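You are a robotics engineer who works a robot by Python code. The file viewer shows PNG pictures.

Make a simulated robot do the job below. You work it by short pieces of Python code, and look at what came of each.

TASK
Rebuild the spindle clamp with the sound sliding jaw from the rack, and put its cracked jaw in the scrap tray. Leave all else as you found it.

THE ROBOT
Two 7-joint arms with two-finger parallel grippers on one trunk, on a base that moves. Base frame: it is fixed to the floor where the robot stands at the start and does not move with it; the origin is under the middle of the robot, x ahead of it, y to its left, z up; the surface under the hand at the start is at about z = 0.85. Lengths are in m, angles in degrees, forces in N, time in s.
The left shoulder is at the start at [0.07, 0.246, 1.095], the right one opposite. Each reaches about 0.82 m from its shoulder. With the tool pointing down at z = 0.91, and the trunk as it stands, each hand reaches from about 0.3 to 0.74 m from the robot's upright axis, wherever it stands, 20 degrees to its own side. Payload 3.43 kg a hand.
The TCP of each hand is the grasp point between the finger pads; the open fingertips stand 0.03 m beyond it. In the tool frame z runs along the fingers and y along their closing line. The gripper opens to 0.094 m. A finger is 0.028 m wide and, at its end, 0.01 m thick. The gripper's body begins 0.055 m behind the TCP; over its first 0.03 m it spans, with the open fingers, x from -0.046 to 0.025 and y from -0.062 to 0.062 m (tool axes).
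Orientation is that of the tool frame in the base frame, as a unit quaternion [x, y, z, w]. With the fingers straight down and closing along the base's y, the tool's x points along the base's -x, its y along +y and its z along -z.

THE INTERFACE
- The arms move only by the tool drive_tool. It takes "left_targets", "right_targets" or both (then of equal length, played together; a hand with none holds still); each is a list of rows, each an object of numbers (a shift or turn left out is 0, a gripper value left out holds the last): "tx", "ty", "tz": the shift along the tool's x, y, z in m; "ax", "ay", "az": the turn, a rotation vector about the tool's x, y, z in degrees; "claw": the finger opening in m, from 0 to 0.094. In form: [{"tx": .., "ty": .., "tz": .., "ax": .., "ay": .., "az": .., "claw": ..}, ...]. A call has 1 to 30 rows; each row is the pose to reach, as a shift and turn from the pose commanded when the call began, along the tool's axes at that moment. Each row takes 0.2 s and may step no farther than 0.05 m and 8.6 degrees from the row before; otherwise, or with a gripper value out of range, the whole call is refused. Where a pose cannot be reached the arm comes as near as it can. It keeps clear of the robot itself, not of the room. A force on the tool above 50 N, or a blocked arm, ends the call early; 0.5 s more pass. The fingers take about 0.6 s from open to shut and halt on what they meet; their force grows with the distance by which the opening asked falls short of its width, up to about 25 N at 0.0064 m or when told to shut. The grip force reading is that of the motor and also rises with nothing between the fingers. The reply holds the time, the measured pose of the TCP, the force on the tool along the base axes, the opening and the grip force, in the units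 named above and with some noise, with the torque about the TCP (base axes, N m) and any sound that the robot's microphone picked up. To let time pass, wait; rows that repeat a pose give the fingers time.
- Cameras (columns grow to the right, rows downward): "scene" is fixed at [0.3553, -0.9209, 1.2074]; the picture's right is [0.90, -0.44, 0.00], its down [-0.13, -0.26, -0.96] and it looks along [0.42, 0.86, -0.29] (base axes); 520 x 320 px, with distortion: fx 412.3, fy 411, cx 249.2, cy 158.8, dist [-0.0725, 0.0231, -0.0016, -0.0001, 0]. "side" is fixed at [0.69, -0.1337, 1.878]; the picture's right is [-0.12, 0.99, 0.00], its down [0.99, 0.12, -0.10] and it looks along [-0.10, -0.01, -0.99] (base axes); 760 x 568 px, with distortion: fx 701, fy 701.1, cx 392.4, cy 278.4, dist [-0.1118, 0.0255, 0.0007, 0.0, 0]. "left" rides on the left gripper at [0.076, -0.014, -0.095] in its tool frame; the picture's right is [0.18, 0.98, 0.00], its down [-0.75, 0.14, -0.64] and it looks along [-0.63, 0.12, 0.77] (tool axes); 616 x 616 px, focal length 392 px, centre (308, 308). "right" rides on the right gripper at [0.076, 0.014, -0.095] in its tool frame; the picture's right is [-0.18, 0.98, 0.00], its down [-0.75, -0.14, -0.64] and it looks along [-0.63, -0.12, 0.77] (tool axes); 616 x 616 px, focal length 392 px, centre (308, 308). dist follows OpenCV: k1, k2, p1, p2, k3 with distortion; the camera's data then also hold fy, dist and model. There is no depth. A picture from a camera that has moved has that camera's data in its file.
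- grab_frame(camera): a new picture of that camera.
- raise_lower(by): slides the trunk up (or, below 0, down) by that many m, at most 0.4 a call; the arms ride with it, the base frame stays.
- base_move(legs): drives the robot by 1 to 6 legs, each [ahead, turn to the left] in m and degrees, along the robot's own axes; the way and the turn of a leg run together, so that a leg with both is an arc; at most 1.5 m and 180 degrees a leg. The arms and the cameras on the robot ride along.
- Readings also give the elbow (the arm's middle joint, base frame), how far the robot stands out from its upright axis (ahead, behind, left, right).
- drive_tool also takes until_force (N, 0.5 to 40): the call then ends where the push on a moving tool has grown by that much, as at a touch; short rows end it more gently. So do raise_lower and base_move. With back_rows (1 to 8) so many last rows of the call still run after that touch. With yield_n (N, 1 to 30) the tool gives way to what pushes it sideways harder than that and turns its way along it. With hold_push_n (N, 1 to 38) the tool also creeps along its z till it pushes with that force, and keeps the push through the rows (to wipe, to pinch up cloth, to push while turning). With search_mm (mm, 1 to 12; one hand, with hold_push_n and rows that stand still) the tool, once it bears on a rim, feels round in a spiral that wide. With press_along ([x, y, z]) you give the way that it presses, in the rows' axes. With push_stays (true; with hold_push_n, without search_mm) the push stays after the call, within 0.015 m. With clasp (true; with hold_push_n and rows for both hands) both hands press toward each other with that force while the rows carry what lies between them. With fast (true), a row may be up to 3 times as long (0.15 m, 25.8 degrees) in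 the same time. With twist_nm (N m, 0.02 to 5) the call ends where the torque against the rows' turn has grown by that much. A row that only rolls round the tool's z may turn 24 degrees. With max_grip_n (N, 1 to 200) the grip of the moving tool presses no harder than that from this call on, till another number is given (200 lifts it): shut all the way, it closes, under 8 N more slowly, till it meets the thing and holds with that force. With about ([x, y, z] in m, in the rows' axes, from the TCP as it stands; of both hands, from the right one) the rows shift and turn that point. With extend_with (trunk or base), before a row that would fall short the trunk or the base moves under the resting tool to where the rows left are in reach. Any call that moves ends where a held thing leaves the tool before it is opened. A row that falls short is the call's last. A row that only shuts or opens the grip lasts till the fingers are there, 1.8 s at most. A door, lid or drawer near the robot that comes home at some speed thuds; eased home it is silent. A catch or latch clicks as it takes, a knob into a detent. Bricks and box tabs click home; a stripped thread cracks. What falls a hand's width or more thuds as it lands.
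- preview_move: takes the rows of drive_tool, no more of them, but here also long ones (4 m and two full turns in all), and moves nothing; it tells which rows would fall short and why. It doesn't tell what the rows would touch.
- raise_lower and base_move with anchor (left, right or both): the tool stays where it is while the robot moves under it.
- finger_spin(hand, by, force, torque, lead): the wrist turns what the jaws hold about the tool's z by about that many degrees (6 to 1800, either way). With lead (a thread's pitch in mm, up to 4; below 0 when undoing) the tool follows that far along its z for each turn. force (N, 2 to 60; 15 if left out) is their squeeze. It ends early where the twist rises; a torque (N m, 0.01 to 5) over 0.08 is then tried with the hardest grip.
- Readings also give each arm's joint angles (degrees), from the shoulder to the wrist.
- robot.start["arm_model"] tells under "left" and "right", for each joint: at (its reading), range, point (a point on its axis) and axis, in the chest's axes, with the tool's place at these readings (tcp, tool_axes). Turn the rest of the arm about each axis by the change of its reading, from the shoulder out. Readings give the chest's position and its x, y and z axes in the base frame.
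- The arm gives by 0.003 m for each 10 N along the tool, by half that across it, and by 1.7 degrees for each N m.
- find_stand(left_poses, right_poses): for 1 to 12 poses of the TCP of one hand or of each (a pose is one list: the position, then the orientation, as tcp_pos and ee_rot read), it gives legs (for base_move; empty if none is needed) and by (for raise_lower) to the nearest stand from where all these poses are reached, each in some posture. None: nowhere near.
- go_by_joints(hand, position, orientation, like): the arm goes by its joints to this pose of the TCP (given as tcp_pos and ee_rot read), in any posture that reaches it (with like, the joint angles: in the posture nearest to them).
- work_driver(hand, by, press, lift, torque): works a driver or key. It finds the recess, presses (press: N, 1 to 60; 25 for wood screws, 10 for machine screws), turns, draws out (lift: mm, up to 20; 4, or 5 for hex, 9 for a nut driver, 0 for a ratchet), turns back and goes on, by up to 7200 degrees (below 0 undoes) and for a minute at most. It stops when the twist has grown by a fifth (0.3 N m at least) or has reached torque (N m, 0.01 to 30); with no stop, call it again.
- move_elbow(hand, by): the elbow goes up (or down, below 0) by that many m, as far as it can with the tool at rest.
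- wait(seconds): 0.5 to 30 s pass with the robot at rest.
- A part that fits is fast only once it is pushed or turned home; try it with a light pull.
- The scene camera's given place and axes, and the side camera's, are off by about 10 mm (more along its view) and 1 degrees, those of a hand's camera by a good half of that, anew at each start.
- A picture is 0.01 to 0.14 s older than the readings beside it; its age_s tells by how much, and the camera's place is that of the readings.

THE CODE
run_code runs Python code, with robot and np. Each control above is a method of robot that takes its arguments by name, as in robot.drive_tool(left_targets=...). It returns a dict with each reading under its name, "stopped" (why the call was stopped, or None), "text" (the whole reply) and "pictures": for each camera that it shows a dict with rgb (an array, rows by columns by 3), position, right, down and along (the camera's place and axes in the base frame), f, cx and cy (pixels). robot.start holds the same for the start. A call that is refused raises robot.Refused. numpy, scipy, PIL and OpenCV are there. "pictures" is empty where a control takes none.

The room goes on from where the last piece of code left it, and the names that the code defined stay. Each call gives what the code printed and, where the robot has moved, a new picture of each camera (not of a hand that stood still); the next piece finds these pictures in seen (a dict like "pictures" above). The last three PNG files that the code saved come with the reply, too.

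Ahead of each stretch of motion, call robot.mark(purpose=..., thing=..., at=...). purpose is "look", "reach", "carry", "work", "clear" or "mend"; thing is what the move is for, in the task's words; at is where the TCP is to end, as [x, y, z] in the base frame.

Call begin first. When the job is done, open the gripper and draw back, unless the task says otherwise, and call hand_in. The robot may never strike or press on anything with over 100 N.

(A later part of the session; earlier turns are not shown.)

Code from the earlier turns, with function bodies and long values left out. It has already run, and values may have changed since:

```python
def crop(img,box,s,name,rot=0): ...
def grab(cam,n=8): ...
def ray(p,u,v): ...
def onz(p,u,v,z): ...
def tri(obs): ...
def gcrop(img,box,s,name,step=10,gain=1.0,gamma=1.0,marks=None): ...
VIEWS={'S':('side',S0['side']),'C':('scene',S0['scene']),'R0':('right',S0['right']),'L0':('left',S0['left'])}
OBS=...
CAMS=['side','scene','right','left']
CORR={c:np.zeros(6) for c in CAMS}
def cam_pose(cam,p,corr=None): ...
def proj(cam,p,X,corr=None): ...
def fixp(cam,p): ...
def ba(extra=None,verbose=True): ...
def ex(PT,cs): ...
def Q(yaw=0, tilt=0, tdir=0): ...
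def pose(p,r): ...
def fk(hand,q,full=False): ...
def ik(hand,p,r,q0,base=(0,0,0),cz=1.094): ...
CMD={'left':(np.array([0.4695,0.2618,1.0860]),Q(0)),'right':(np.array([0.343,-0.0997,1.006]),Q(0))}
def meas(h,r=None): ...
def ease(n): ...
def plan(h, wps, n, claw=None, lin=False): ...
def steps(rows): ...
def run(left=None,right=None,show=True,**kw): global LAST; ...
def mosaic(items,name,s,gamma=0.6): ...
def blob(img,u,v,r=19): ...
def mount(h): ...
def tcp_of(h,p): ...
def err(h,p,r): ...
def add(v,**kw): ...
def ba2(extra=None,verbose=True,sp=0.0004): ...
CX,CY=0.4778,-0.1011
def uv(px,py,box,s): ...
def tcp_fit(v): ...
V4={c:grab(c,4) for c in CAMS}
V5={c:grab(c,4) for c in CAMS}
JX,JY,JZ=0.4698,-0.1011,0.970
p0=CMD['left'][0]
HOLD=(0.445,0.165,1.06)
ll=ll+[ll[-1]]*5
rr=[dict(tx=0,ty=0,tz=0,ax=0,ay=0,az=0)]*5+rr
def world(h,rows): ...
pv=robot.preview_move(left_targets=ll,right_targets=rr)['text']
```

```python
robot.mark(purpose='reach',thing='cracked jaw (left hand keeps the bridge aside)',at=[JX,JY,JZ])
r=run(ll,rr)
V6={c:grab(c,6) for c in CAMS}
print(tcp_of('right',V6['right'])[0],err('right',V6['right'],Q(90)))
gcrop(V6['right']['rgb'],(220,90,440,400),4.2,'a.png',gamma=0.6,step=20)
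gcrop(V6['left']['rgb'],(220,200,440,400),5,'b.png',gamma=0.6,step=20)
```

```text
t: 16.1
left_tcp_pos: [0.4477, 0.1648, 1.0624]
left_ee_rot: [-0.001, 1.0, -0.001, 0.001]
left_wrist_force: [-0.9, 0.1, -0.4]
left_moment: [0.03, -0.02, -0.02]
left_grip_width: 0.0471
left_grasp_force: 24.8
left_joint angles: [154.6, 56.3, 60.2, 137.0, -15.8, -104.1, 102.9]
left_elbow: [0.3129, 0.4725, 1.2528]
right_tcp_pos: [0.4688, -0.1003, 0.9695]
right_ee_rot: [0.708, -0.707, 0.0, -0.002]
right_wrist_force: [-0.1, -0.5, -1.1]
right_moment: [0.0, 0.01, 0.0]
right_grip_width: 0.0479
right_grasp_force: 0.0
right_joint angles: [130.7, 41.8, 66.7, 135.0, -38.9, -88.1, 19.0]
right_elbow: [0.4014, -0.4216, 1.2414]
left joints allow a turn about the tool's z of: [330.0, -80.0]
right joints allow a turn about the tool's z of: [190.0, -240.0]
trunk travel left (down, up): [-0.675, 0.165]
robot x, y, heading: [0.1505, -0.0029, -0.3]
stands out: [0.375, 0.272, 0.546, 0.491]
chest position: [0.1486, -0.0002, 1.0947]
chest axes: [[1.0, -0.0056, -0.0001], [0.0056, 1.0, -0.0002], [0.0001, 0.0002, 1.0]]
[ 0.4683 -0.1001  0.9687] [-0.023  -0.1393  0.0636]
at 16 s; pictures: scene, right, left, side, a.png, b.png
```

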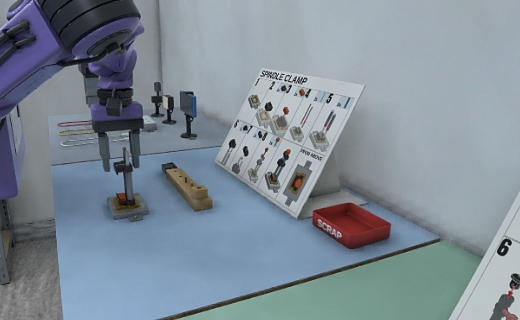

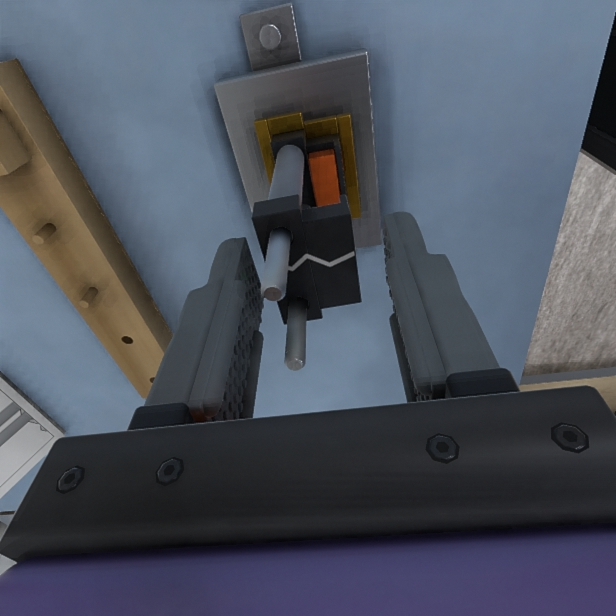

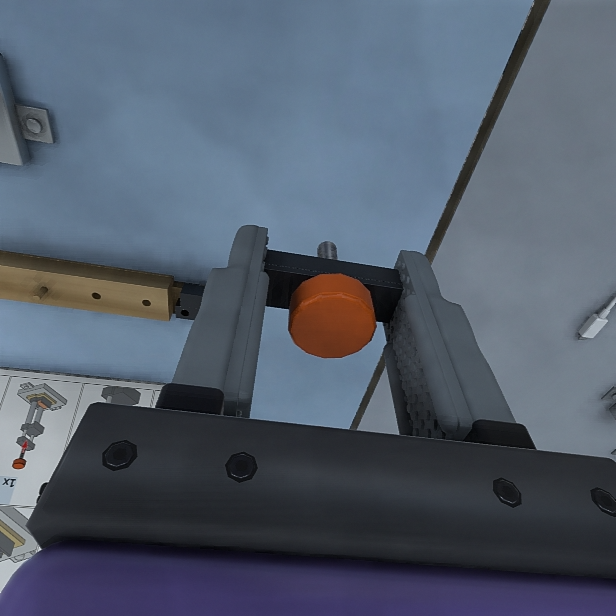

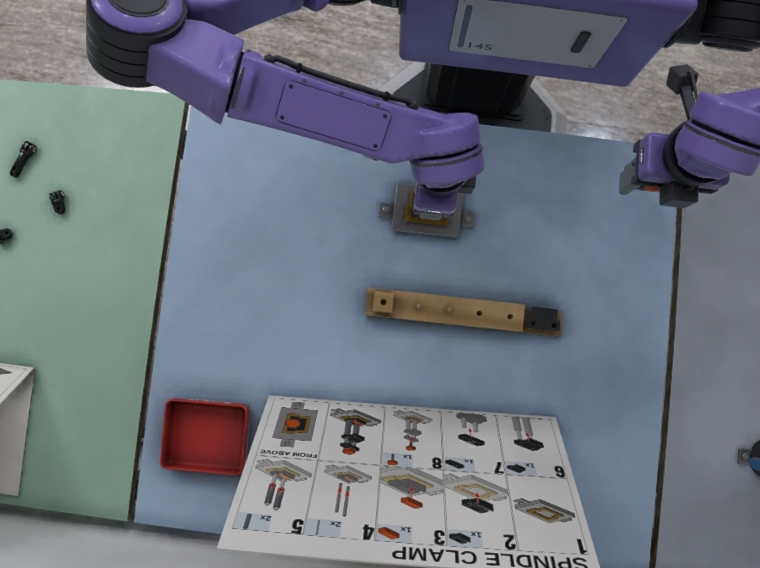

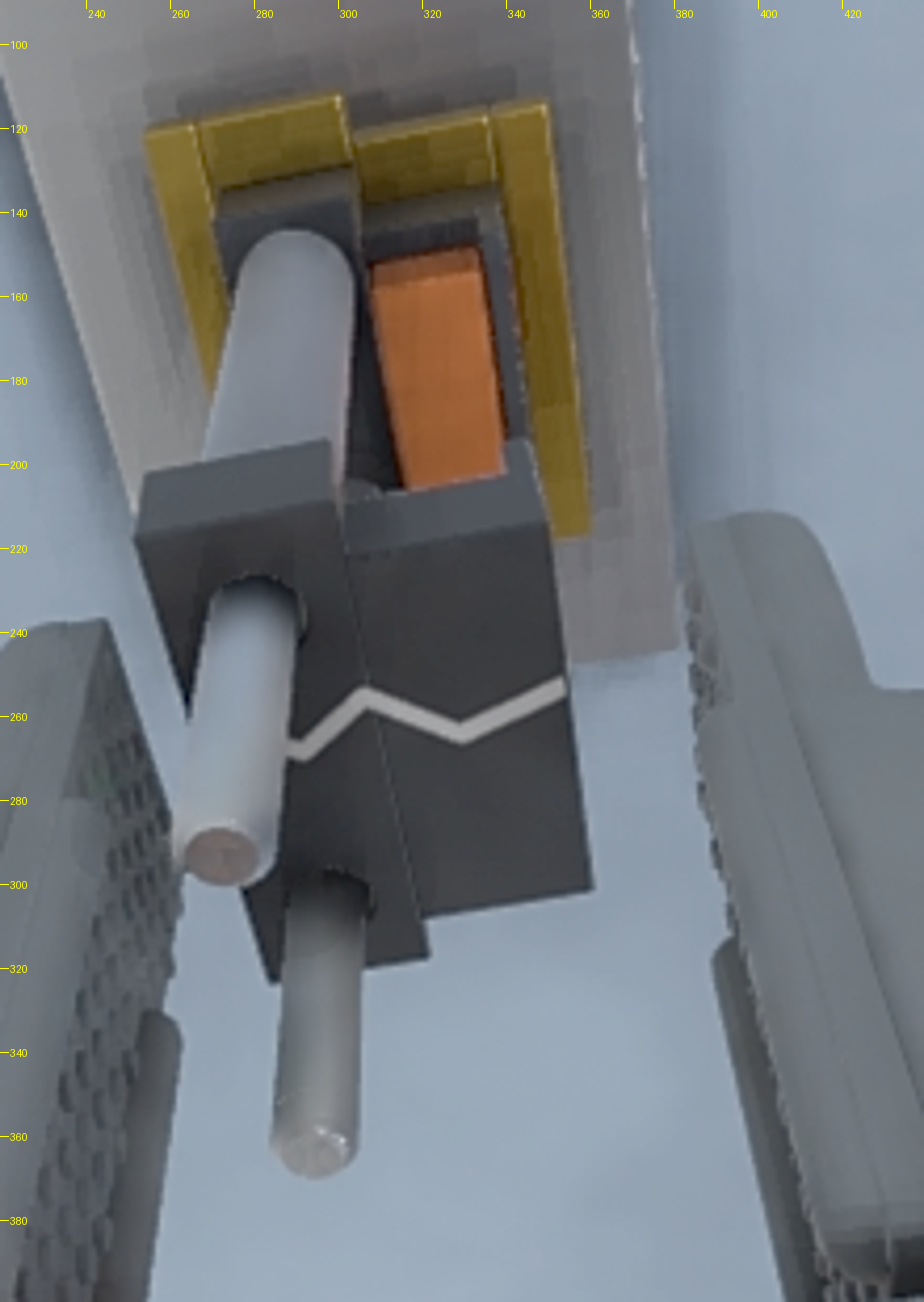

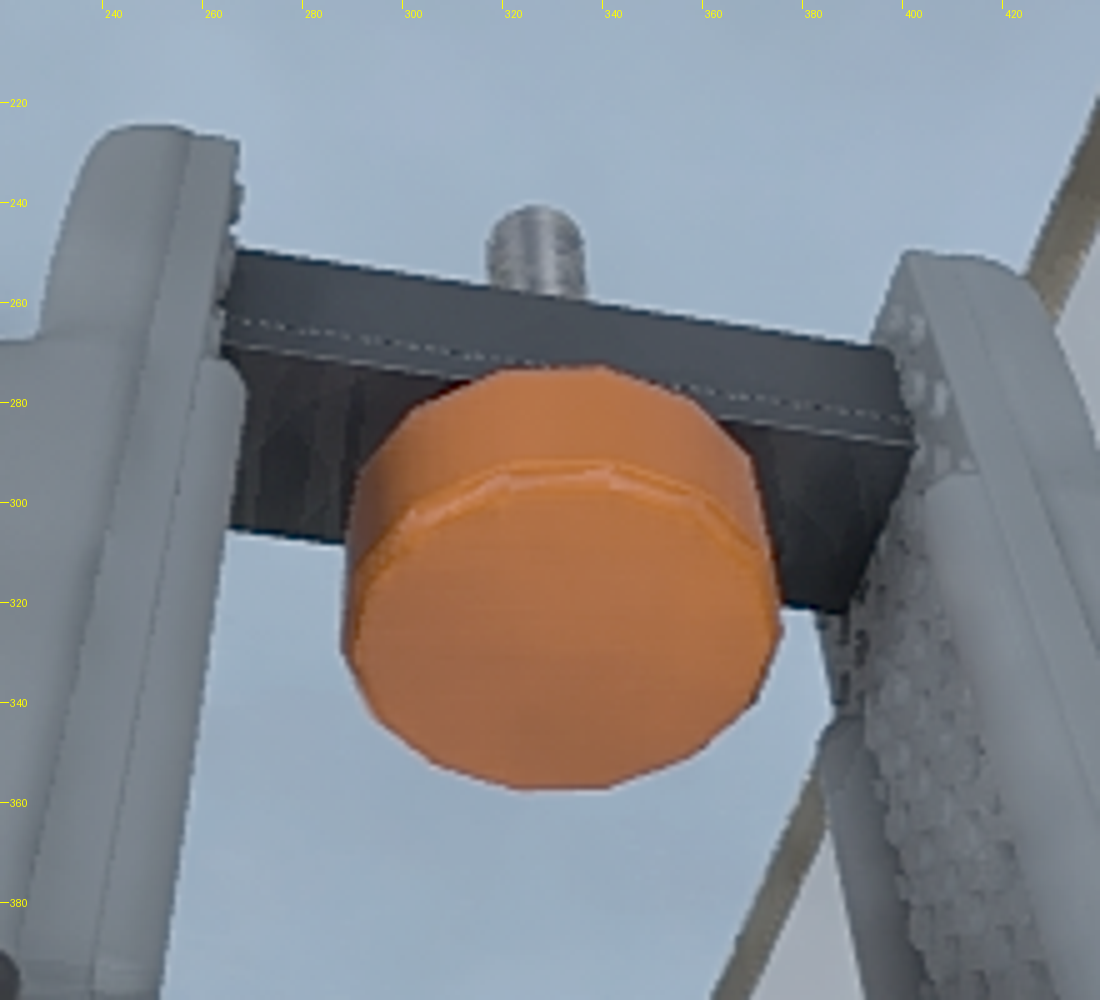

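```python
b=(220,90);s=4.2
VIEWS['R6']=('right',V6['right']);VIEWS['C6']=('scene',V6['scene'])
add('R6',jaw_br=uv(134,538,b,s),jaw_bl=uv(271,983,b,s),jaw_cl=uv(430,957,b,s),jaw_fl=uv(594,888,b,s),jaw_fr=uv(546,515,b,s),jaw_lipr=uv(527,436,b,s),jaw_br0=uv(146,474,b,s),pl_nl=uv(679,648,b,s),
    rod_r=uv(221,857,b,s),rod_l=uv(314,1150,b,s),bolt_r=(269.3,37),pl_fr=(215.5,86),pl_nr=(367.3,53.5),rk_h1=(127,339.8))
gcrop(V6['right']['rgb'],(200,0,400,110),6,'a.png',gamma=0.6,marks=[OBS[k]['R6'] for k in('bolt_r','pl_fr','pl_nr')])
gcrop(V6['scene']['rgb'],(95,125,155,185),16,'b.png',gamma=0.7)
gcrop(V6['right']['rgb'],(100,320,160,360),12,'c.png',gamma=0.7,marks=[OBS['rk_h1']['R6']])
PT,DV=ba2(ex)
p,q=tcp_fit('R6');print(p,np.degrees((q*Q(90).inv()).as_rotvec()))
for n in('jaw_br','jaw_bl','jaw_cl','jaw_fl','jaw_fr','jaw_lipr','jaw_br0'): print(n,q.inv().apply(PT[n]-p))
```

```text
cost 60.12040820232143 213 g [ 0.0133  0.0472  0.0299  0.0236 -0.063   0.0215  0.039 ]
side [ 0.8929 -3.3027 -3.0165] [0.1335 0.3005 0.809 ]
scene [  2.8002   0.1025 -11.3739] [-0.7449 -0.0437 -0.793 ]
right [-3.0303 -2.5327 -1.1837] [-0.0259 -0.192  -0.6131]
left [-6.1176 -5.4351 -2.2005] [ 0.5016 -0.4579  0.1427]
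R0 [ 0.28 -0.47  0.06] [ 0.05  0.09 -0.02]
L0 [-0.01  0.26 -0.  ] [-0.06 -0.   -0.04]
L1 [-0.1   0.15  0.07] [-0.05 -0.03  0.02]
L2 [-0.06 -0.43  0.13] [0.1  0.03 0.01]
R2 [-0.38  0.1   0.09] [ 0.02  0.   -0.01]
R1 [-0.  0. -0.] [0. 0. 0.]
L3 [-0.27 -0.04 -0.01] [-0.02 -0.04  0.  ]
R6 [ 0.35  0.3  -0.4 ] [ 0.01 -0.    0.05]
pl_nr [ 0.4371 -0.1501  0.8582] [0.4 0.4 1. ] {'S': 0.6, 'R0': 0.6, 'C': 0.6, 'L2': 0.8, 'R2': 0.2, 'R6': 0.5}
pl_nl [ 0.4369 -0.0516  0.8581] [0.5 0.4 1. ] {'S': 0.5, 'R0': 0.5, 'C': 0.8, 'L1': 0.6, 'L2': 0.5, 'R2': 0.3, 'R6': 0.3}
pl_fr [ 0.5077 -0.1498  0.8581] [0.5 0.4 1. ] {'S': 0.6, 'R0': 0.3, 'C': 0.4, 'R2': 0.4, 'L3': 0.8, 'R6': 0.7}
pl_fl [ 0.5078 -0.0513  0.8581] [0.5 0.4 1. ] {'S': 0.1, 'R0': 0.4, 'C': 0.3, 'L1': 0.4, 'L2': 0.3, 'R2': 0.4, 'L3': 0.4}
bolt_r [ 0.4787 -0.163   0.8529] [0.5 0.4 1. ] {'S': 0.6, 'R0': 0.3, 'C': 0.2, 'L2': 0.4, 'R2': 0.2, 'L3': 0.4, 'R6': 0.5}
bolt_l [ 0.4783 -0.0388  0.8529] [0.5 0.4 1. ] {'S': 0.3, 'R0': 0.0, 'L1': 0.2, 'L2': 0.3, 'L3': 0.1}
jaw_fr [ 0.4546 -0.1197  0.9461] [0.4 0.3 0.9] {'S': 0.2, 'R0': 0.5, 'L1': 0.6, 'L3': 0.2, 'R6': 0.6}
jaw_fl [ 0.4544 -0.0822  0.9461] [0.4 0.3 0.9] {'S': 0.2, 'R0': 0.3, 'C': 0.5, 'L1': 0.1, 'L2': 0.2, 'R2': 0.2, 'L3': 0.3, 'R6': 0.3}
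knob [ 0.4788 -0.1001  0.9964] [0.5 0.4 0.9] {'S': 0.4, 'C': 0.3, 'R2': 0.2, 'L2': 0.2}
blk_h [ 0.618  -0.1504  0.8899] [0.9 0.9 1.7] {'S': 0.3, 'C': 0.6}
rk_h1 [ 0.6182 -0.0108  0.8684] [0.7 0.6 1.1] {'S': 0.1, 'C': 0.2, 'L2': 0.2, 'R2': 0.3, 'L3': 0.3, 'R6': 0.2}
rk_h2 [0.6182 0.0341 0.8684] [0.7 0.7 1.1] {'S': 0.0, 'C': 0.4, 'L0': 0.0, 'L2': 0.1, 'R2': 0.1}
rk_nl [0.5984 0.0545 0.8684] [0.7 0.6 1.1] {'S': 0.2, 'L0': 0.1, 'C': 0.2, 'L2': 0.3, 'R2': 0.6}
rk_fl [0.6377 0.0541 0.8684] [0.7 0.7 1.1] {'S': 0.4, 'L0': 0.1, 'C': 0.1, 'L2': 0.2, 'R2': 0.4}
sp_hr [0.6242 0.0692 0.8684] [0.7 0.7 1.2] {'S': 0.2, 'L0': 0.2, 'L2': 0.1, 'R2': 0.1}
sp_hl [0.6238 0.0989 0.8683] [0.8 0.7 1.2] {'S': 0.4, 'L0': 0.5, 'L2': 0.4}
sp_fr [0.6008 0.0652 0.8683] [0.7 0.7 1.2] {'S': 0.8, 'L0': 0.9, 'L2': 0.4}
sp_fl [0.6005 0.1026 0.8683] [0.7 0.7 1.2] {'S': 0.1, 'L0': 0.2, 'C': 0.2, 'L2': 0.2}
jaw_bl [ 0.4857 -0.0768  0.9472] [0.4 0.5 1. ] {'L1': 0.2, 'R6': 0.1}
jaw_br [ 0.486  -0.1243  0.9475] [0.4 0.4 1. ] {'L1': 0.4, 'R2': 0.7, 'R6': 0.4}
jaw_lipl [ 0.4545 -0.0823  0.9316] [0.5 0.3 1. ] {'L1': 0.3, 'L2': 0.4, 'R0': 0.3, 'L3': 0.1}
jaw_lipr [ 0.4551 -0.1197  0.9311] [0.4 0.3 0.9] {'L1': 0.4, 'L2': 0.3, 'R2': 0.4, 'R0': 0.1, 'L3': 0.2, 'R6': 0.3}
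jaw_cl [ 0.4702 -0.0772  0.9468] [0.4 0.3 0.9] {'L1': 0.8, 'L2': 0.2, 'R0': 0.3, 'L3': 0.2, 'R6': 0.2}
br_fl [ 0.4709 -0.0768  0.9805] [0.6 0.4 1.1] {'L2': 0.6, 'S': 0.6, 'L3': 0.5}
br_bl [ 0.486  -0.0771  0.9807] [0.6 0.4 1. ] {'L2': 0.6, 'S': 0.3, 'L3': 0.3}
br_fl0 [ 0.4702 -0.0771  0.9697] [0.7 0.4 1.2] {'L2': 0.2, 'L3': 0.1}
sp_br [0.6321 0.0607 0.8681] [1.  0.8 1.5] {'L2': 0.3, 'S': 0.5}
sp_bl [0.6315 0.1077 0.8685] [1.  0.9 1.5] {'L2': 0.1, 'S': 0.2}
br_br [ 0.4859 -0.1245  0.9807] [0.5 0.4 1. ] {'R2': 0.7, 'S': 0.5, 'L3': 0.2}
br_fr [ 0.4708 -0.1245  0.9806] [0.5 0.4 1. ] {'R2': 0.6, 'S': 0.3, 'L3': 0.2}
br_fr0 [ 0.4701 -0.1245  0.97  ] [0.5 0.4 1. ] {'R2': 0.8, 'L3': 0.3}
jaw_br0 [ 0.4863 -0.1244  0.9364] [0.5 0.7 1.6] {'R2': 0.3, 'R6': 0.1}
[ 0.468  -0.1001  0.9692] [-0.0299 -0.108   0.0272]
jaw_br [ 0.0242 -0.0179  0.0217]
jaw_bl [-0.0233 -0.0177  0.022 ]
jaw_cl [-0.0229 -0.0022  0.0223]
jaw_fl [-0.0179  0.0137  0.023 ]
jaw_fr [0.0196 0.0135 0.023 ]
jaw_lipr [0.0196 0.013  0.0381]
jaw_br0 [ 0.0242 -0.0183  0.0328]
at 16 s; pictures: a.png, b.png, c.png
```

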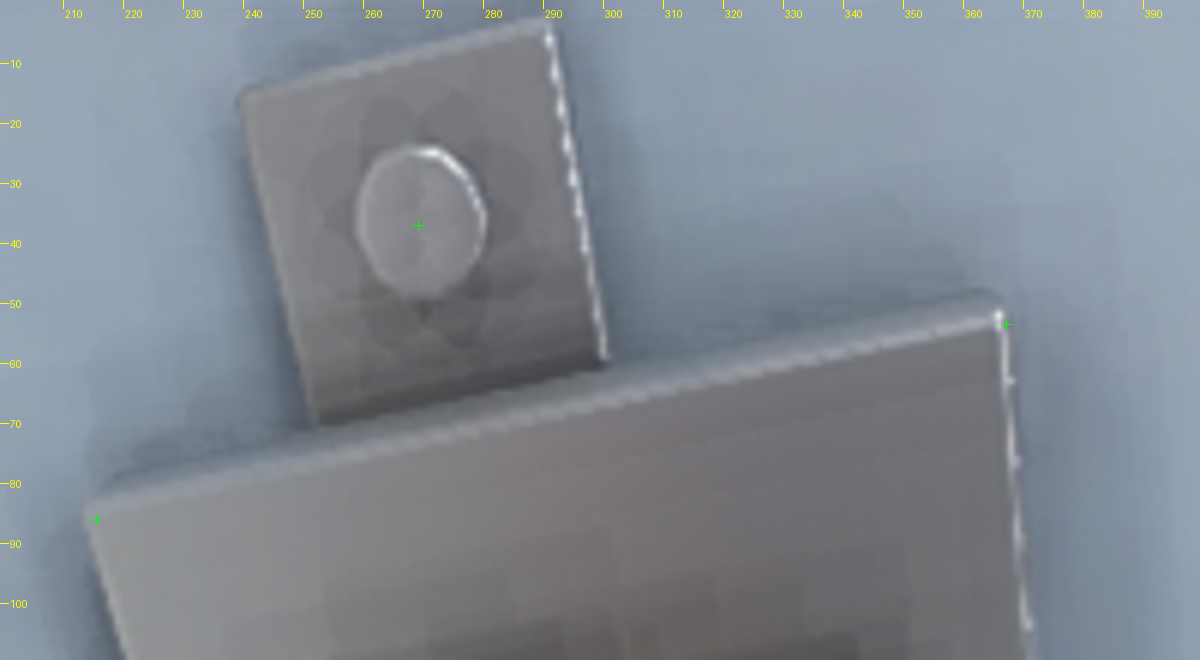

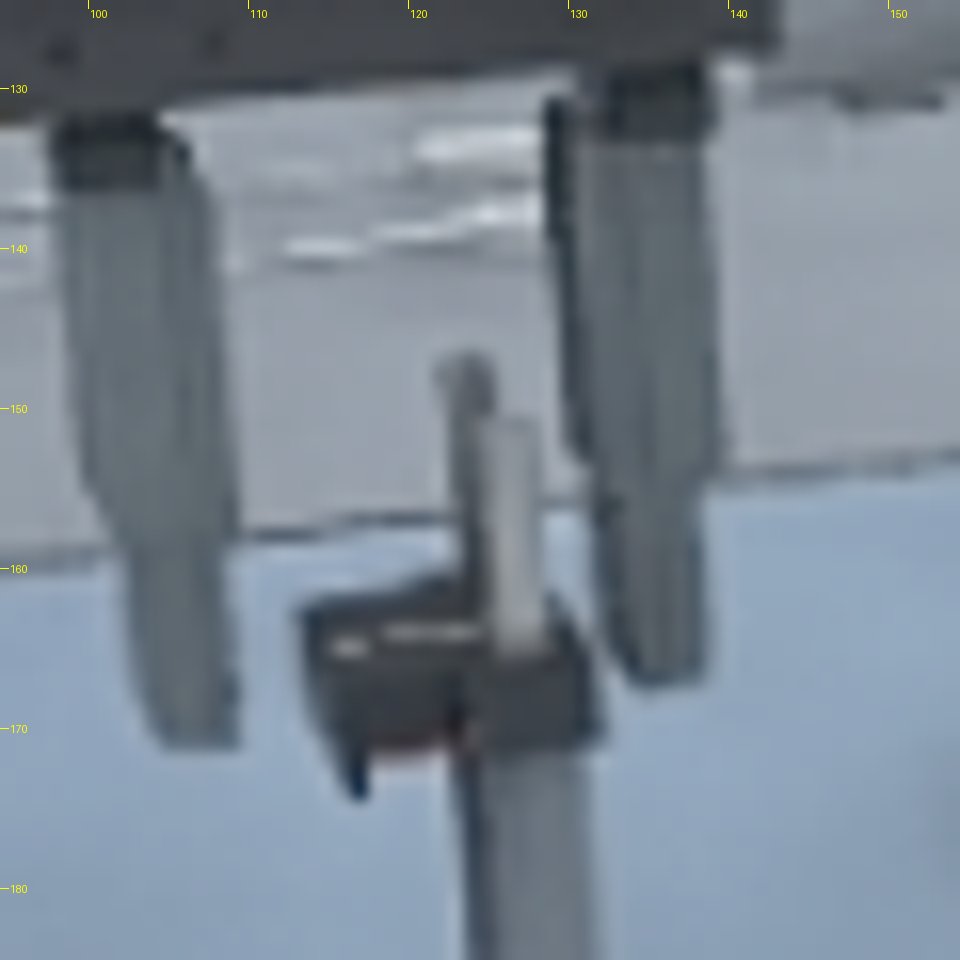

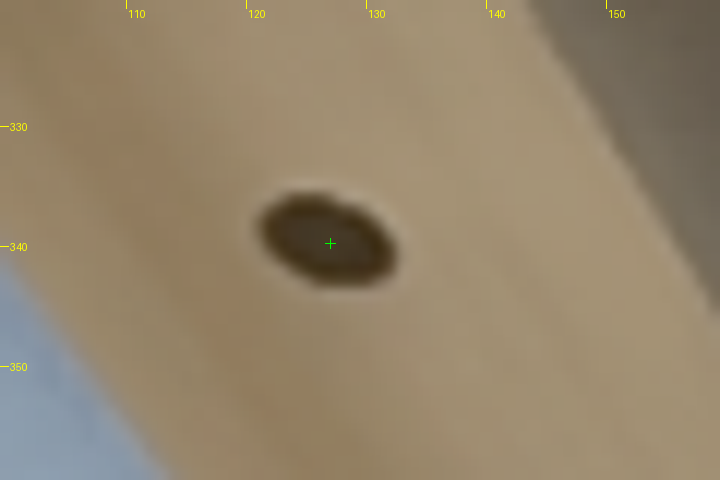

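```python
def viewp(v):
    h,p=VIEWS[v];o,Rm=cam_pose(h,p,CORR[h]+DV.get(v,0));q=dict(p);q.update(position=o,right=Rm[:,0],down=Rm[:,1],along=Rm[:,2]);return q
for n,y in(('rod_r',-0.1158),('rod_l',-0.0858)):
    o,w=ray(viewp('R6'),*OBS[n]['R6']);print(n,o+w*(y-o[1])/w[1])
CMD['right']=tcp_fit('R6')
robot.mark(purpose='reach',thing='cracked jaw',at=[0.4701,-0.1007,0.969])
r=run(right=[dict(tx=0.0006,ty=-0.0021,claw=0.042),dict(tx=0.0006,ty=-0.0021,claw=0.0),dict(tx=0.0006,ty=-0.0021,claw=0.0)])
V7={c:grab(c,6) for c in ('right','scene')}
print(tcp_of('right',V7['right'])[0],err('right',V7['right'],Q(90)))
gcrop(V7['right']['rgb'],(220,90,440,400),4.2,'a.png',gamma=0.6,step=20)
```

```text
rod_r [ 0.4786 -0.1158  0.9786]
rod_l [ 0.4785 -0.0858  0.9775]
t: 17.1
left_tcp_pos: [0.4479, 0.1647, 1.0623]
left_ee_rot: [-0.001, 1.0, -0.001, 0.001]
left_wrist_force: [-0.2, 0.5, 0.2]
left_mean force: [0.13, 0.26, -0.19]
left_moment: [0.01, -0.01, -0.02]
left_grip_width: 0.0471
left_grasp_force: 25.5
left_joint angles: [154.6, 56.3, 60.2, 137.0, -15.8, -104.1, 102.9]
left_elbow: [0.3125, 0.4726, 1.2512]
right_tcp_pos: [0.4702, -0.1027, 0.9693]
right_ee_rot: [0.708, -0.707, 0.0, -0.002]
right_wrist_force: [-0.4, -0.3, -0.5]
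right_mean force: [-0.27, 0.39, -0.07]
right_moment: [0.02, 0.0, -0.01]
right_grip_width: 0.0315
right_grasp_force: 24.5
right_joint angles: [130.6, 41.9, 66.5, 134.7, -39.1, -88.1, 18.6]
right_elbow: [0.4014, -0.4216, 1.2414]
right joints allow a turn about the tool's z of: [200.0, -240.0]
trunk travel left (down, up): [-0.675, 0.165]
robot x, y, heading: [0.1505, -0.0029, -0.3]
stands out: [0.377, 0.272, 0.545, 0.492]
chest position: [0.1488, -0.0003, 1.0947]
chest axes: [[1.0, -0.0056, -0.0002], [0.0056, 1.0, -0.0001], [0.0002, 0.0001, 1.0]]
[ 0.4709 -0.1021  0.9687] [ 0.0409 -0.184   0.033 ]
at 17 s; pictures: scene, right, side, a.png
```

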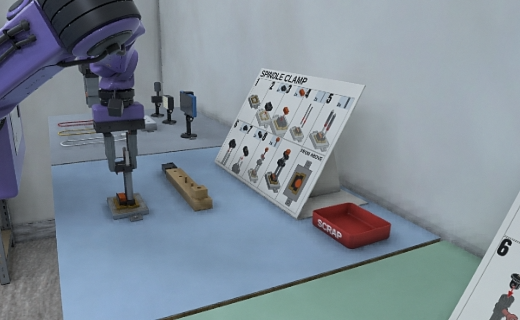

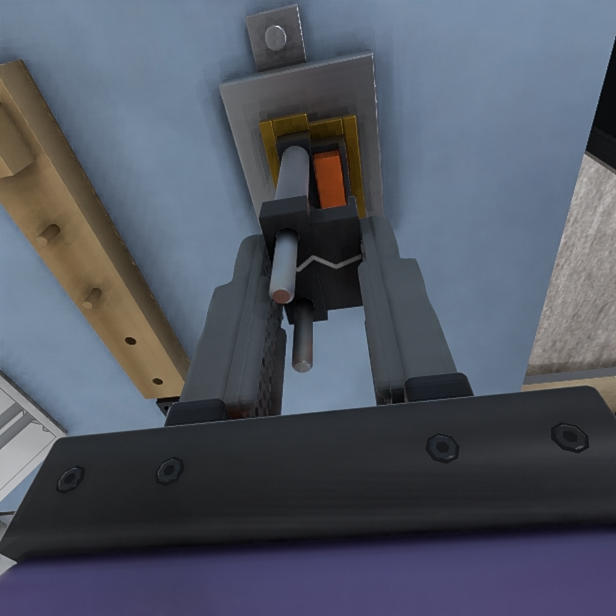

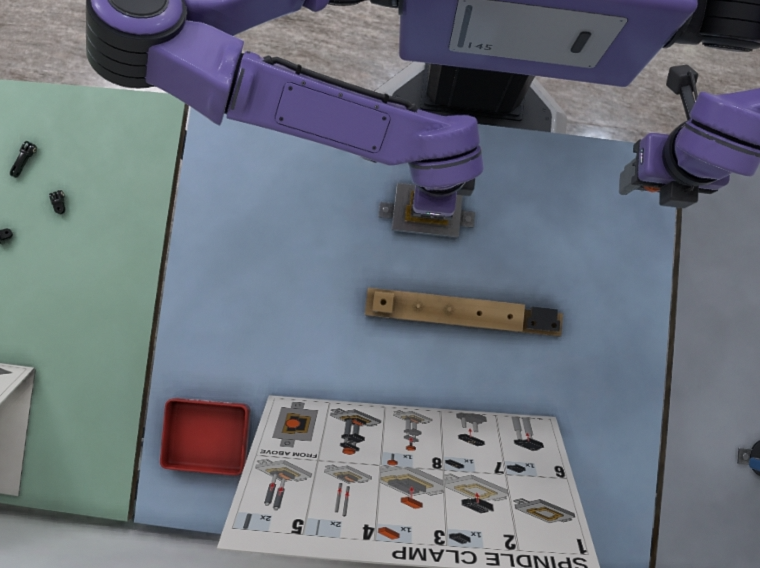

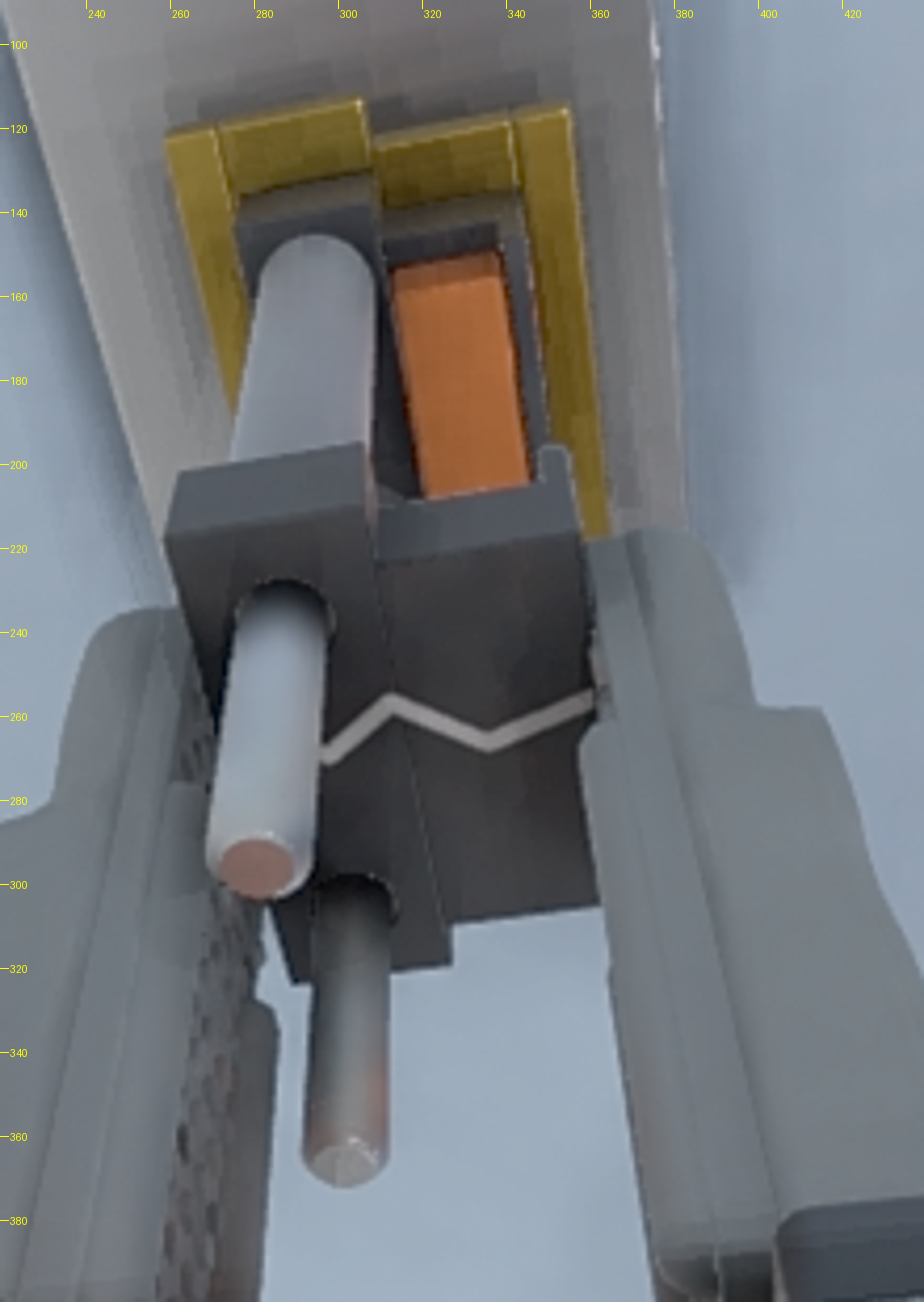

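```python
CMD['right']=tcp_of('right',V7['right']);SEAT_R=CMD['right'];p0=CMD['right'][0]
robot.mark(purpose='work',thing='cracked jaw, off the rods',at=[0.4705,-0.1015,1.016])
rr=plan('right',[((p0[0],p0[1],p0[2]+0.047),CMD['right'][1])],10,lin=True)
r=run(right=rr,until_force=8)
V8={c:grab(c,6) for c in ('right','scene')}
print(tcp_of('right',V8['right'])[0],err('right',V8['right'],Q(90)))
gcrop(V8['right']['rgb'],(220,90,440,400),4.2,'a.png',gamma=0.6,step=20)
gcrop(V8['scene']['rgb'],(95,115,155,225),10,'b.png',gamma=0.7)
```

```text
t: 19.6
left_tcp_pos: [0.4478, 0.1647, 1.0623]
left_ee_rot: [-0.001, 1.0, -0.001, 0.001]
left_wrist_force: [-0.7, 0.9, 0.2]
left_moment: [-0.01, -0.02, -0.03]
left_grip_width: 0.0471
left_grasp_force: 24.4
left_joint angles: [154.6, 56.3, 60.2, 137.0, -15.8, -104.1, 102.9]
left_elbow: [0.3137, 0.4713, 1.2504]
right_tcp_pos: [0.473, -0.1013, 1.0166]
right_ee_rot: [0.708, -0.707, 0.0, -0.002]
right_wrist_force: [-0.3, 0.7, 0.5]
right_moment: [0.0, -0.01, 0.01]
right_grip_width: 0.0315
right_grasp_force: 25.3
right_joint angles: [136.8, 42.1, 68.9, 131.5, -28.5, -93.5, 17.1]
right_elbow: [0.3872, -0.421, 1.257]
right joints allow a turn about the tool's z of: [190.0, -250.0]
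trunk travel left (down, up): [-0.675, 0.165]
robot x, y, heading: [0.1506, -0.0029, -0.3]
stands out: [0.378, 0.272, 0.546, 0.491]
chest position: [0.1487, -0.0002, 1.0947]
chest axes: [[1.0, -0.0057, -0.0001], [0.0057, 1.0, -0.0002], [0.0001, 0.0002, 1.0]]
[ 0.4719 -0.1004  1.0164] [ 0.0862 -0.1934 -0.0279]
at 20 s; pictures: scene, right, side, a.png, b.png
```

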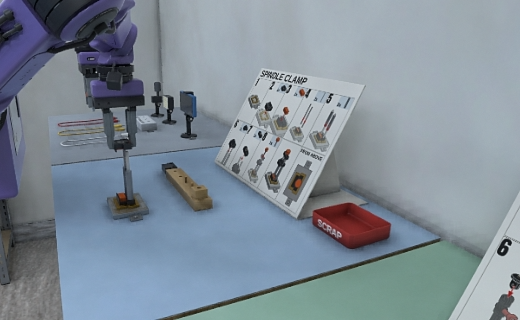

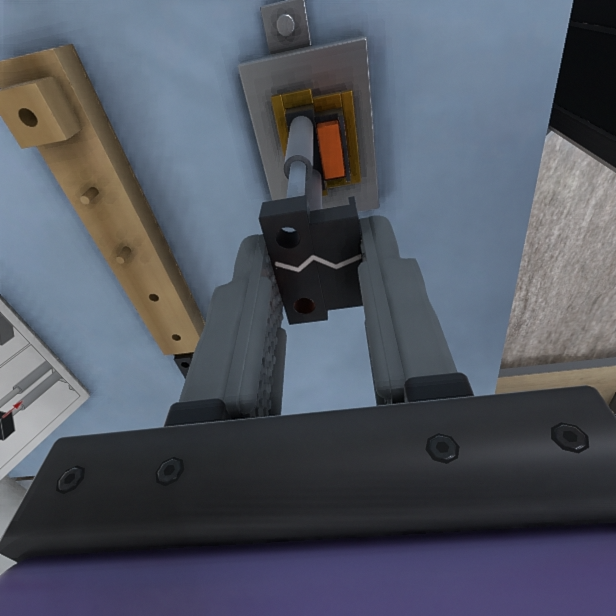

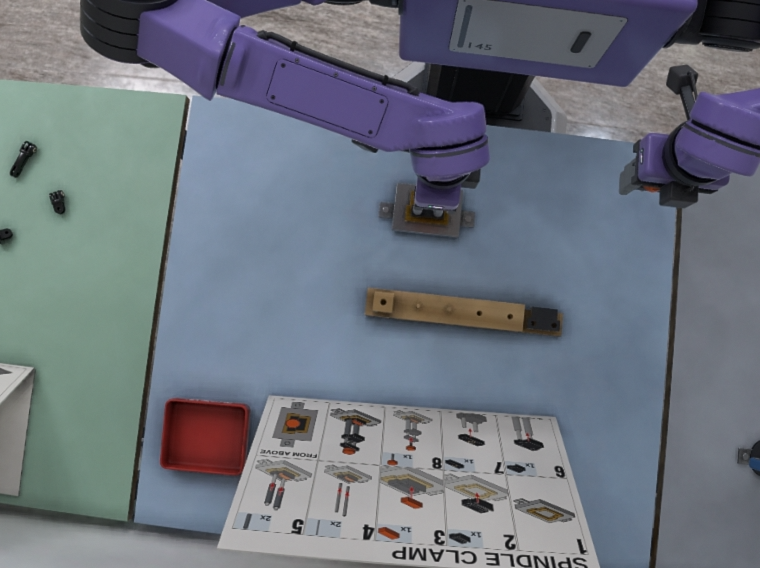

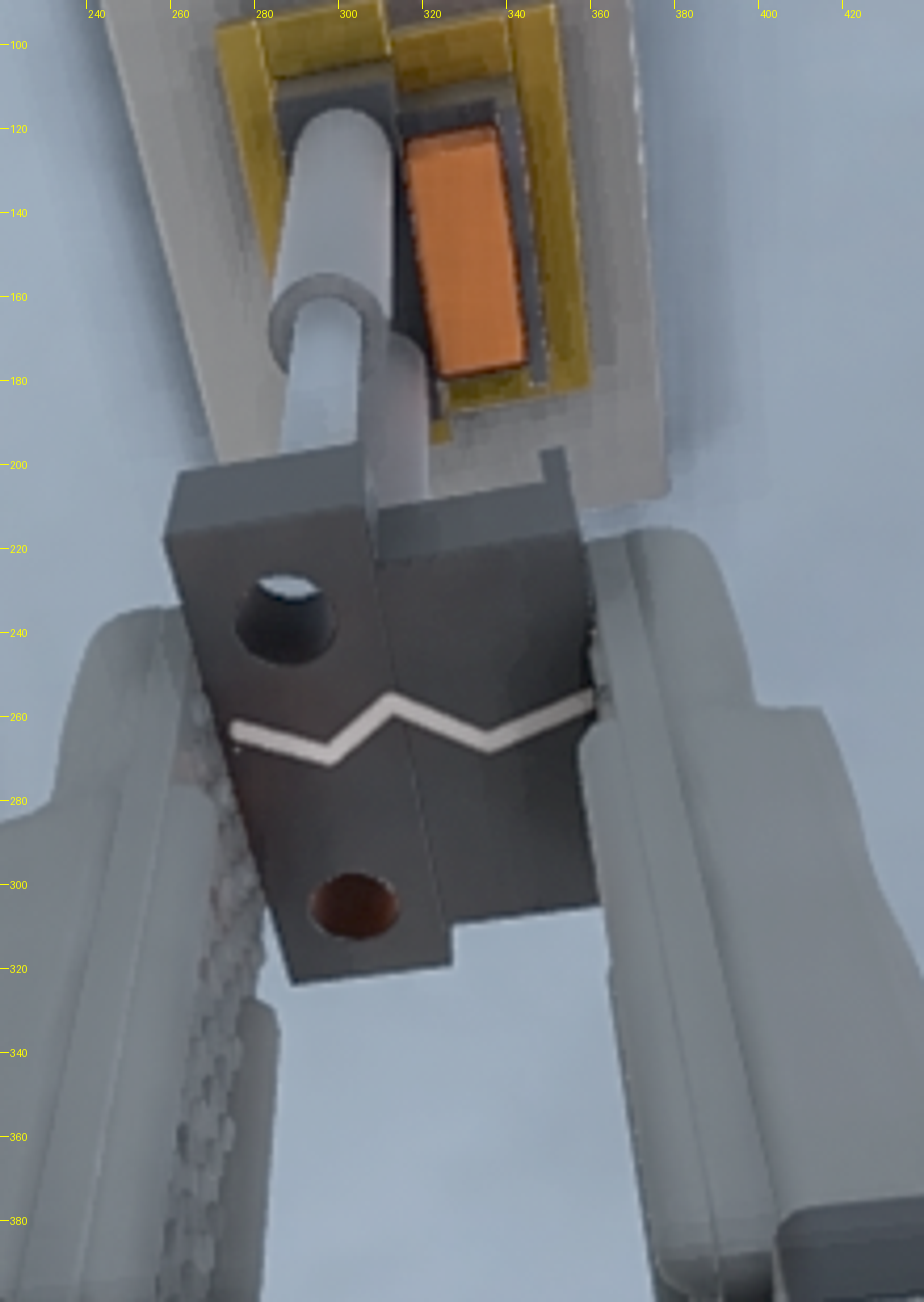

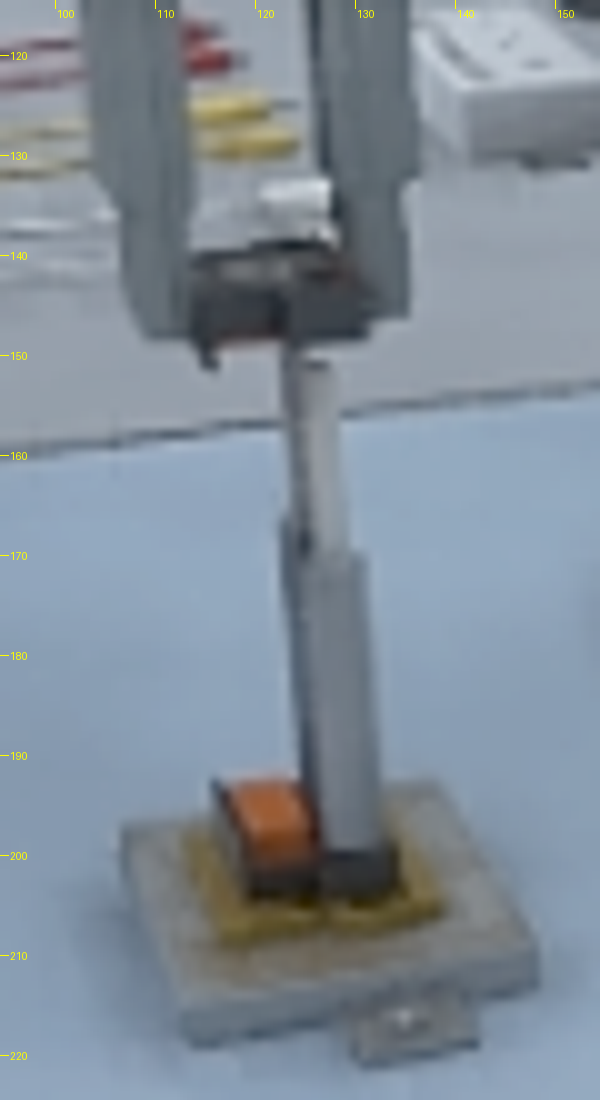

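```python
sd_=viewp('S');sc_=viewp('C')
print(tri([(sd_,249.5,405),(sc_,312.5,210.5)]),tri([(sd_,244,475.5),(sc_,349,202)]),tri([(sd_,161.5,469),(sc_,390.5,223.5)]))
for n,p_ in dict(t1=(166,398),t2=(250.5,404),t3=(245,476.5),t4=(160.5,470)).items(): print(n,onz(sd_,*p_,0.878))
print(onz(sd_,269,396,0.849),tri([(sd_,218,547),(sc_,365,85)]))
CMD['right']=tcp_of('right',V8['right']);OFF_R=CMD['right'];p0=CMD['right'][0]
TQ=Q(90,8,-10)
rr=plan('right',[((p0[0]+0.006,p0[1]-0.006,1.035),Q(90)),((0.56,-0.22,1.04),Q(90,1,-10)),((0.72,-0.365,0.99),Q(90,5,-10)),((0.822,-0.385,0.94),TQ),((0.827,-0.385,0.905),TQ)],20)
print(steps(rr));print(world('right',rr));print(robot.preview_move(right_targets=rr)['text'])
```

```text
(array([ 0.7877, -0.3249,  0.8754]), [0.0024, 0.0024]) (array([ 0.8855, -0.3196,  0.8741]), [0.0002, 0.0002]) (array([ 0.8891, -0.4372,  0.8768]), [0.002, 0.002])
t1 [ 0.7898 -0.4444  0.878 ]
t2 [ 0.7838 -0.3218  0.878 ]
t3 [ 0.8861 -0.3174  0.878 ]
t4 [ 0.8921 -0.4394  0.878 ]
[ 0.7719 -0.3016  0.849 ] (array([ 0.9194, -0.2954,  1.1109]), [0.0003, 0.0003])
(np.float64(0.0435), np.float64(1.08))
[[ 0.4728 -0.1012  1.0203]
 [ 0.4757 -0.1041  1.0317]
 [ 0.4818 -0.111   1.0359]
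 [ 0.4924 -0.1252  1.0374]
 [ 0.5079 -0.148   1.0387]
 [ 0.5281 -0.178   1.0396]
 [ 0.5516 -0.2099  1.04  ]
 [ 0.5764 -0.2389  1.039 ]
 [ 0.6032 -0.2703  1.0338]
 [ 0.6319 -0.3018  1.0248]
 [ 0.6618 -0.3301  1.0134]
 [ 0.6922 -0.3522  1.001 ]
 [ 0.7223 -0.3657  0.9891]
 [ 0.758  -0.3745  0.9774]
 [ 0.7922 -0.381   0.9646]
 [ 0.8146 -0.3843  0.9507]
 [ 0.823  -0.385   0.9367]
 [ 0.826  -0.385   0.9207]
 [ 0.8269 -0.385   0.909 ]
 [ 0.827  -0.385   0.905 ]]
every row is in reach
at 20 s; pictures: scene, side
```

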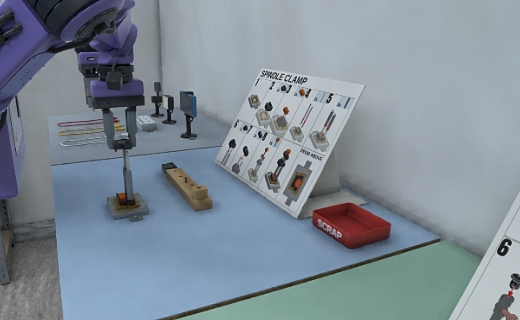

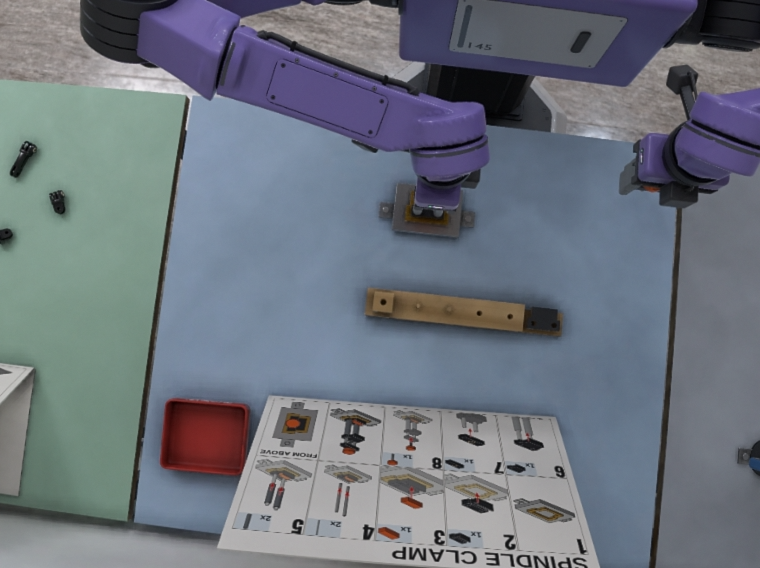

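```python
rr=plan('right',[((p0[0]+0.006,p0[1]-0.006,1.035),Q(90)),((0.56,-0.22,1.04),Q(90,1,-10)),((0.72,-0.365,0.99),Q(90,5,-10)),((0.824,-0.385,0.94),TQ),((0.830,-0.385,0.902),TQ)],20)
pv=robot.preview_move(right_targets=rr)['text'];print(pv)
if pv.startswith('every'):
    robot.mark(purpose='carry',thing='cracked jaw to the scrap tray',at=[0.83,-0.385,0.891])
    r=run(right=rr)
    if not r['stopped']:
        p1=CMD['right'][0]
        r=run(right=plan('right',[(p1+[0,0,-0.018],TQ)],6,lin=True),until_force=2.5)
```

```text
every row is in reach
t: 24.2
left_tcp_pos: [0.4465, 0.1644, 1.0605]
left_ee_rot: [-0.001, 1.0, -0.001, 0.001]
left_wrist_force: [0.0, -0.3, -1.2]
left_moment: [-0.02, -0.02, 0.01]
left_grip_width: 0.0471
left_grasp_force: 25.5
left_joint angles: [154.1, 56.6, 60.5, 137.2, -16.0, -104.2, 103.2]
left_elbow: [0.3125, 0.4705, 1.2553]
right_tcp_pos: [0.8292, -0.3859, 0.9015]
right_ee_rot: [0.706, -0.705, 0.056, -0.038]
right_wrist_force: [0.1, -0.4, 0.5]
right_moment: [-0.01, -0.02, 0.0]
right_grip_width: 0.0315
right_grasp_force: 24.9
right_joint angles: [97.0, 34.4, 70.3, 42.7, -49.7, -91.1, -56.5]
right_elbow: [0.4716, -0.3893, 1.1172]
right joints allow a turn about the tool's z of: [240.0, -120.0]
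trunk travel left (down, up): [-0.675, 0.165]
robot x, y, heading: [0.1505, -0.0029, -0.3]
stands out: [0.724, 0.272, 0.546, 0.483]
chest position: [0.1485, -0.0004, 1.0974]
chest axes: [[1.0, -0.0056, 0.0], [0.0056, 1.0, -0.0001], [0.0, 0.0001, 1.0]]
t: 25.8
left_tcp_pos: [0.4465, 0.1643, 1.0604]
left_ee_rot: [-0.001, 1.0, -0.001, 0.001]
left_wrist_force: [0.7, 0.4, 0.4]
left_moment: [0.04, 0.02, 0.0]
left_grip_width: 0.0471
left_grasp_force: 24.8
left_joint angles: [154.2, 56.6, 60.5, 137.2, -16.0, -104.2, 103.2]
left_elbow: [0.3125, 0.4705, 1.2553]
right_tcp_pos: [0.8296, -0.3858, 0.8914]
right_ee_rot: [0.706, -0.705, 0.055, -0.038]
right_wrist_force: [0.1, -0.3, 0.6]
right_moment: [0.03, -0.02, 0.02]
right_grip_width: 0.0315
right_grasp_force: 25.3
right_joint angles: [96.3, 34.5, 69.6, 43.0, -50.0, -89.6, -57.0]
right_elbow: [0.4698, -0.388, 1.1147]
right joints allow a turn about the tool's z of: [240.0, -120.0]
trunk travel left (down, up): [-0.677, 0.163]
robot x, y, heading: [0.1505, -0.0029, -0.3]
stands out: [0.723, 0.272, 0.546, 0.484]
chest position: [0.1486, -0.0004, 1.0973]
chest axes: [[1.0, -0.0056, -0.0001], [0.0056, 1.0, -0.0001], [0.0001, 0.0001, 1.0]]
stopped in row 5 (right hand): the force on the tool changed by as much as was asked; the commanded pose now lies on the row's line, as far along as the tool got
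at 26 s; pictures: scene, right, side
```

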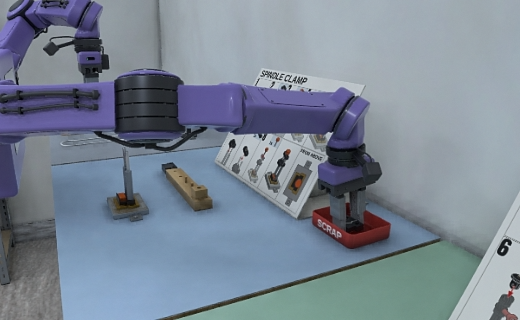

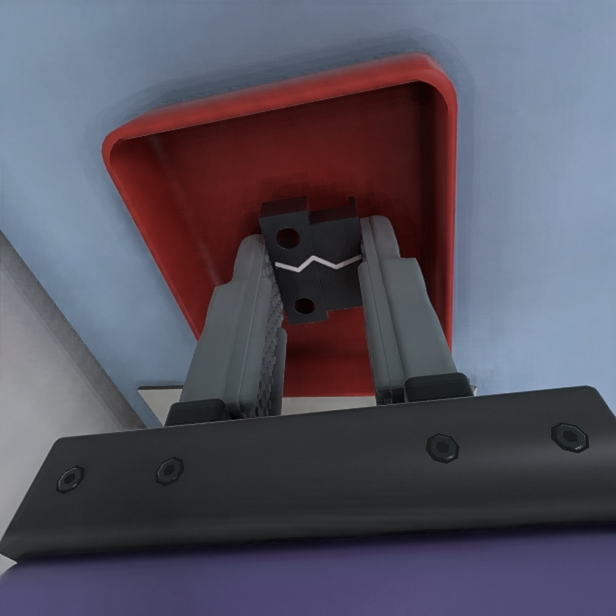

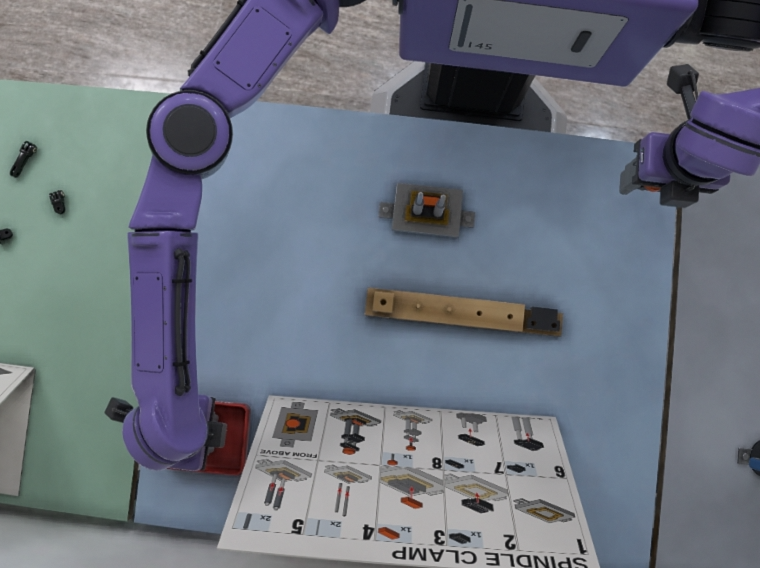

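```python
V9=grab('right',1);CMD['right']=tcp_of('right',V9);p0,q0=CMD['right']
robot.mark(purpose='clear',thing='cracked jaw in the scrap tray',at=[0.825,-0.385,0.93])
r=run(right=[dict(claw=0.046),dict(claw=0.046)],show=False);print(r['right_grip_width'],r['stopped'])
SX,SY,SZ=0.6163,0.084,0.8904
SQ=Q(90.5)
rr=plan('right',[(p0+[-0.005,0,0.04],q0),((0.79,-0.38,0.975),Q(90,6,-10)),((0.69,-0.28,1.0),Q(90,2,-10)),((0.635,-0.08,0.99),Q(90)),((SX+0.001,SY-0.015,0.955),SQ),((SX,SY,0.925),SQ)],23,claw=lambda u:0.046+0.004*min(1,max(0,(u-.2)*3)))
print(steps(rr));pv=robot.preview_move(right_targets=rr)['text'];print(pv)
qq=np.array(r['right_joint angles'])
for w in world('right',rr)[::3]:
    qq,e,_=ik('right',w,Q(90),qq,(0.1485,0,0.3),1.097);print(w,qq.round(0),round(e,1),fk('right',qq,True)[2][3]+[0.1485,0,1.097])
```

```text
0.0463 None
(np.float64(0.0438), np.float64(1.16))
every row is in reach
[ 0.8287 -0.3861  0.8948] [  92.   23.   74.   20.  -42. -105.  -61.] 0.0 [ 0.4955 -0.3352  1.0978]
[ 0.8212 -0.3859  0.9389] [  98.   29.   73.   30.  -41. -109.  -55.] 0.0 [ 0.4846 -0.3608  1.1244]
[ 0.7595 -0.3629  0.9867] [ 110.   46.   71.   65.  -40. -111.  -37.] 0.0 [ 0.4294 -0.4359  1.1621]
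[ 0.6843 -0.2679  0.9999] [ 118.   51.   68.   93.  -38. -109.  -16.] 0.0 [ 0.4024 -0.4553  1.1816]
[ 0.6474 -0.1465  0.9949] [ 119.   40.   69.  100.  -37. -103.   -2.] 0.0 [ 0.4349 -0.4092  1.2033]
[ 0.6275 -0.0271  0.984 ] [117.  21.  72.  94. -36. -97.   7.] 0.0 [ 0.4727 -0.3251  1.2146]
[0.6181 0.0594 0.9609] [113.   6.  72.  84. -37. -94.  10.] 0.0 [ 0.4892 -0.2486  1.2035]
[0.6164 0.0828 0.9283] [110.   1.  71.  80. -40. -91.  10.] 0.0 [ 0.4948 -0.2252  1.1857]
at 27 s; pictures: scene, right, side
```

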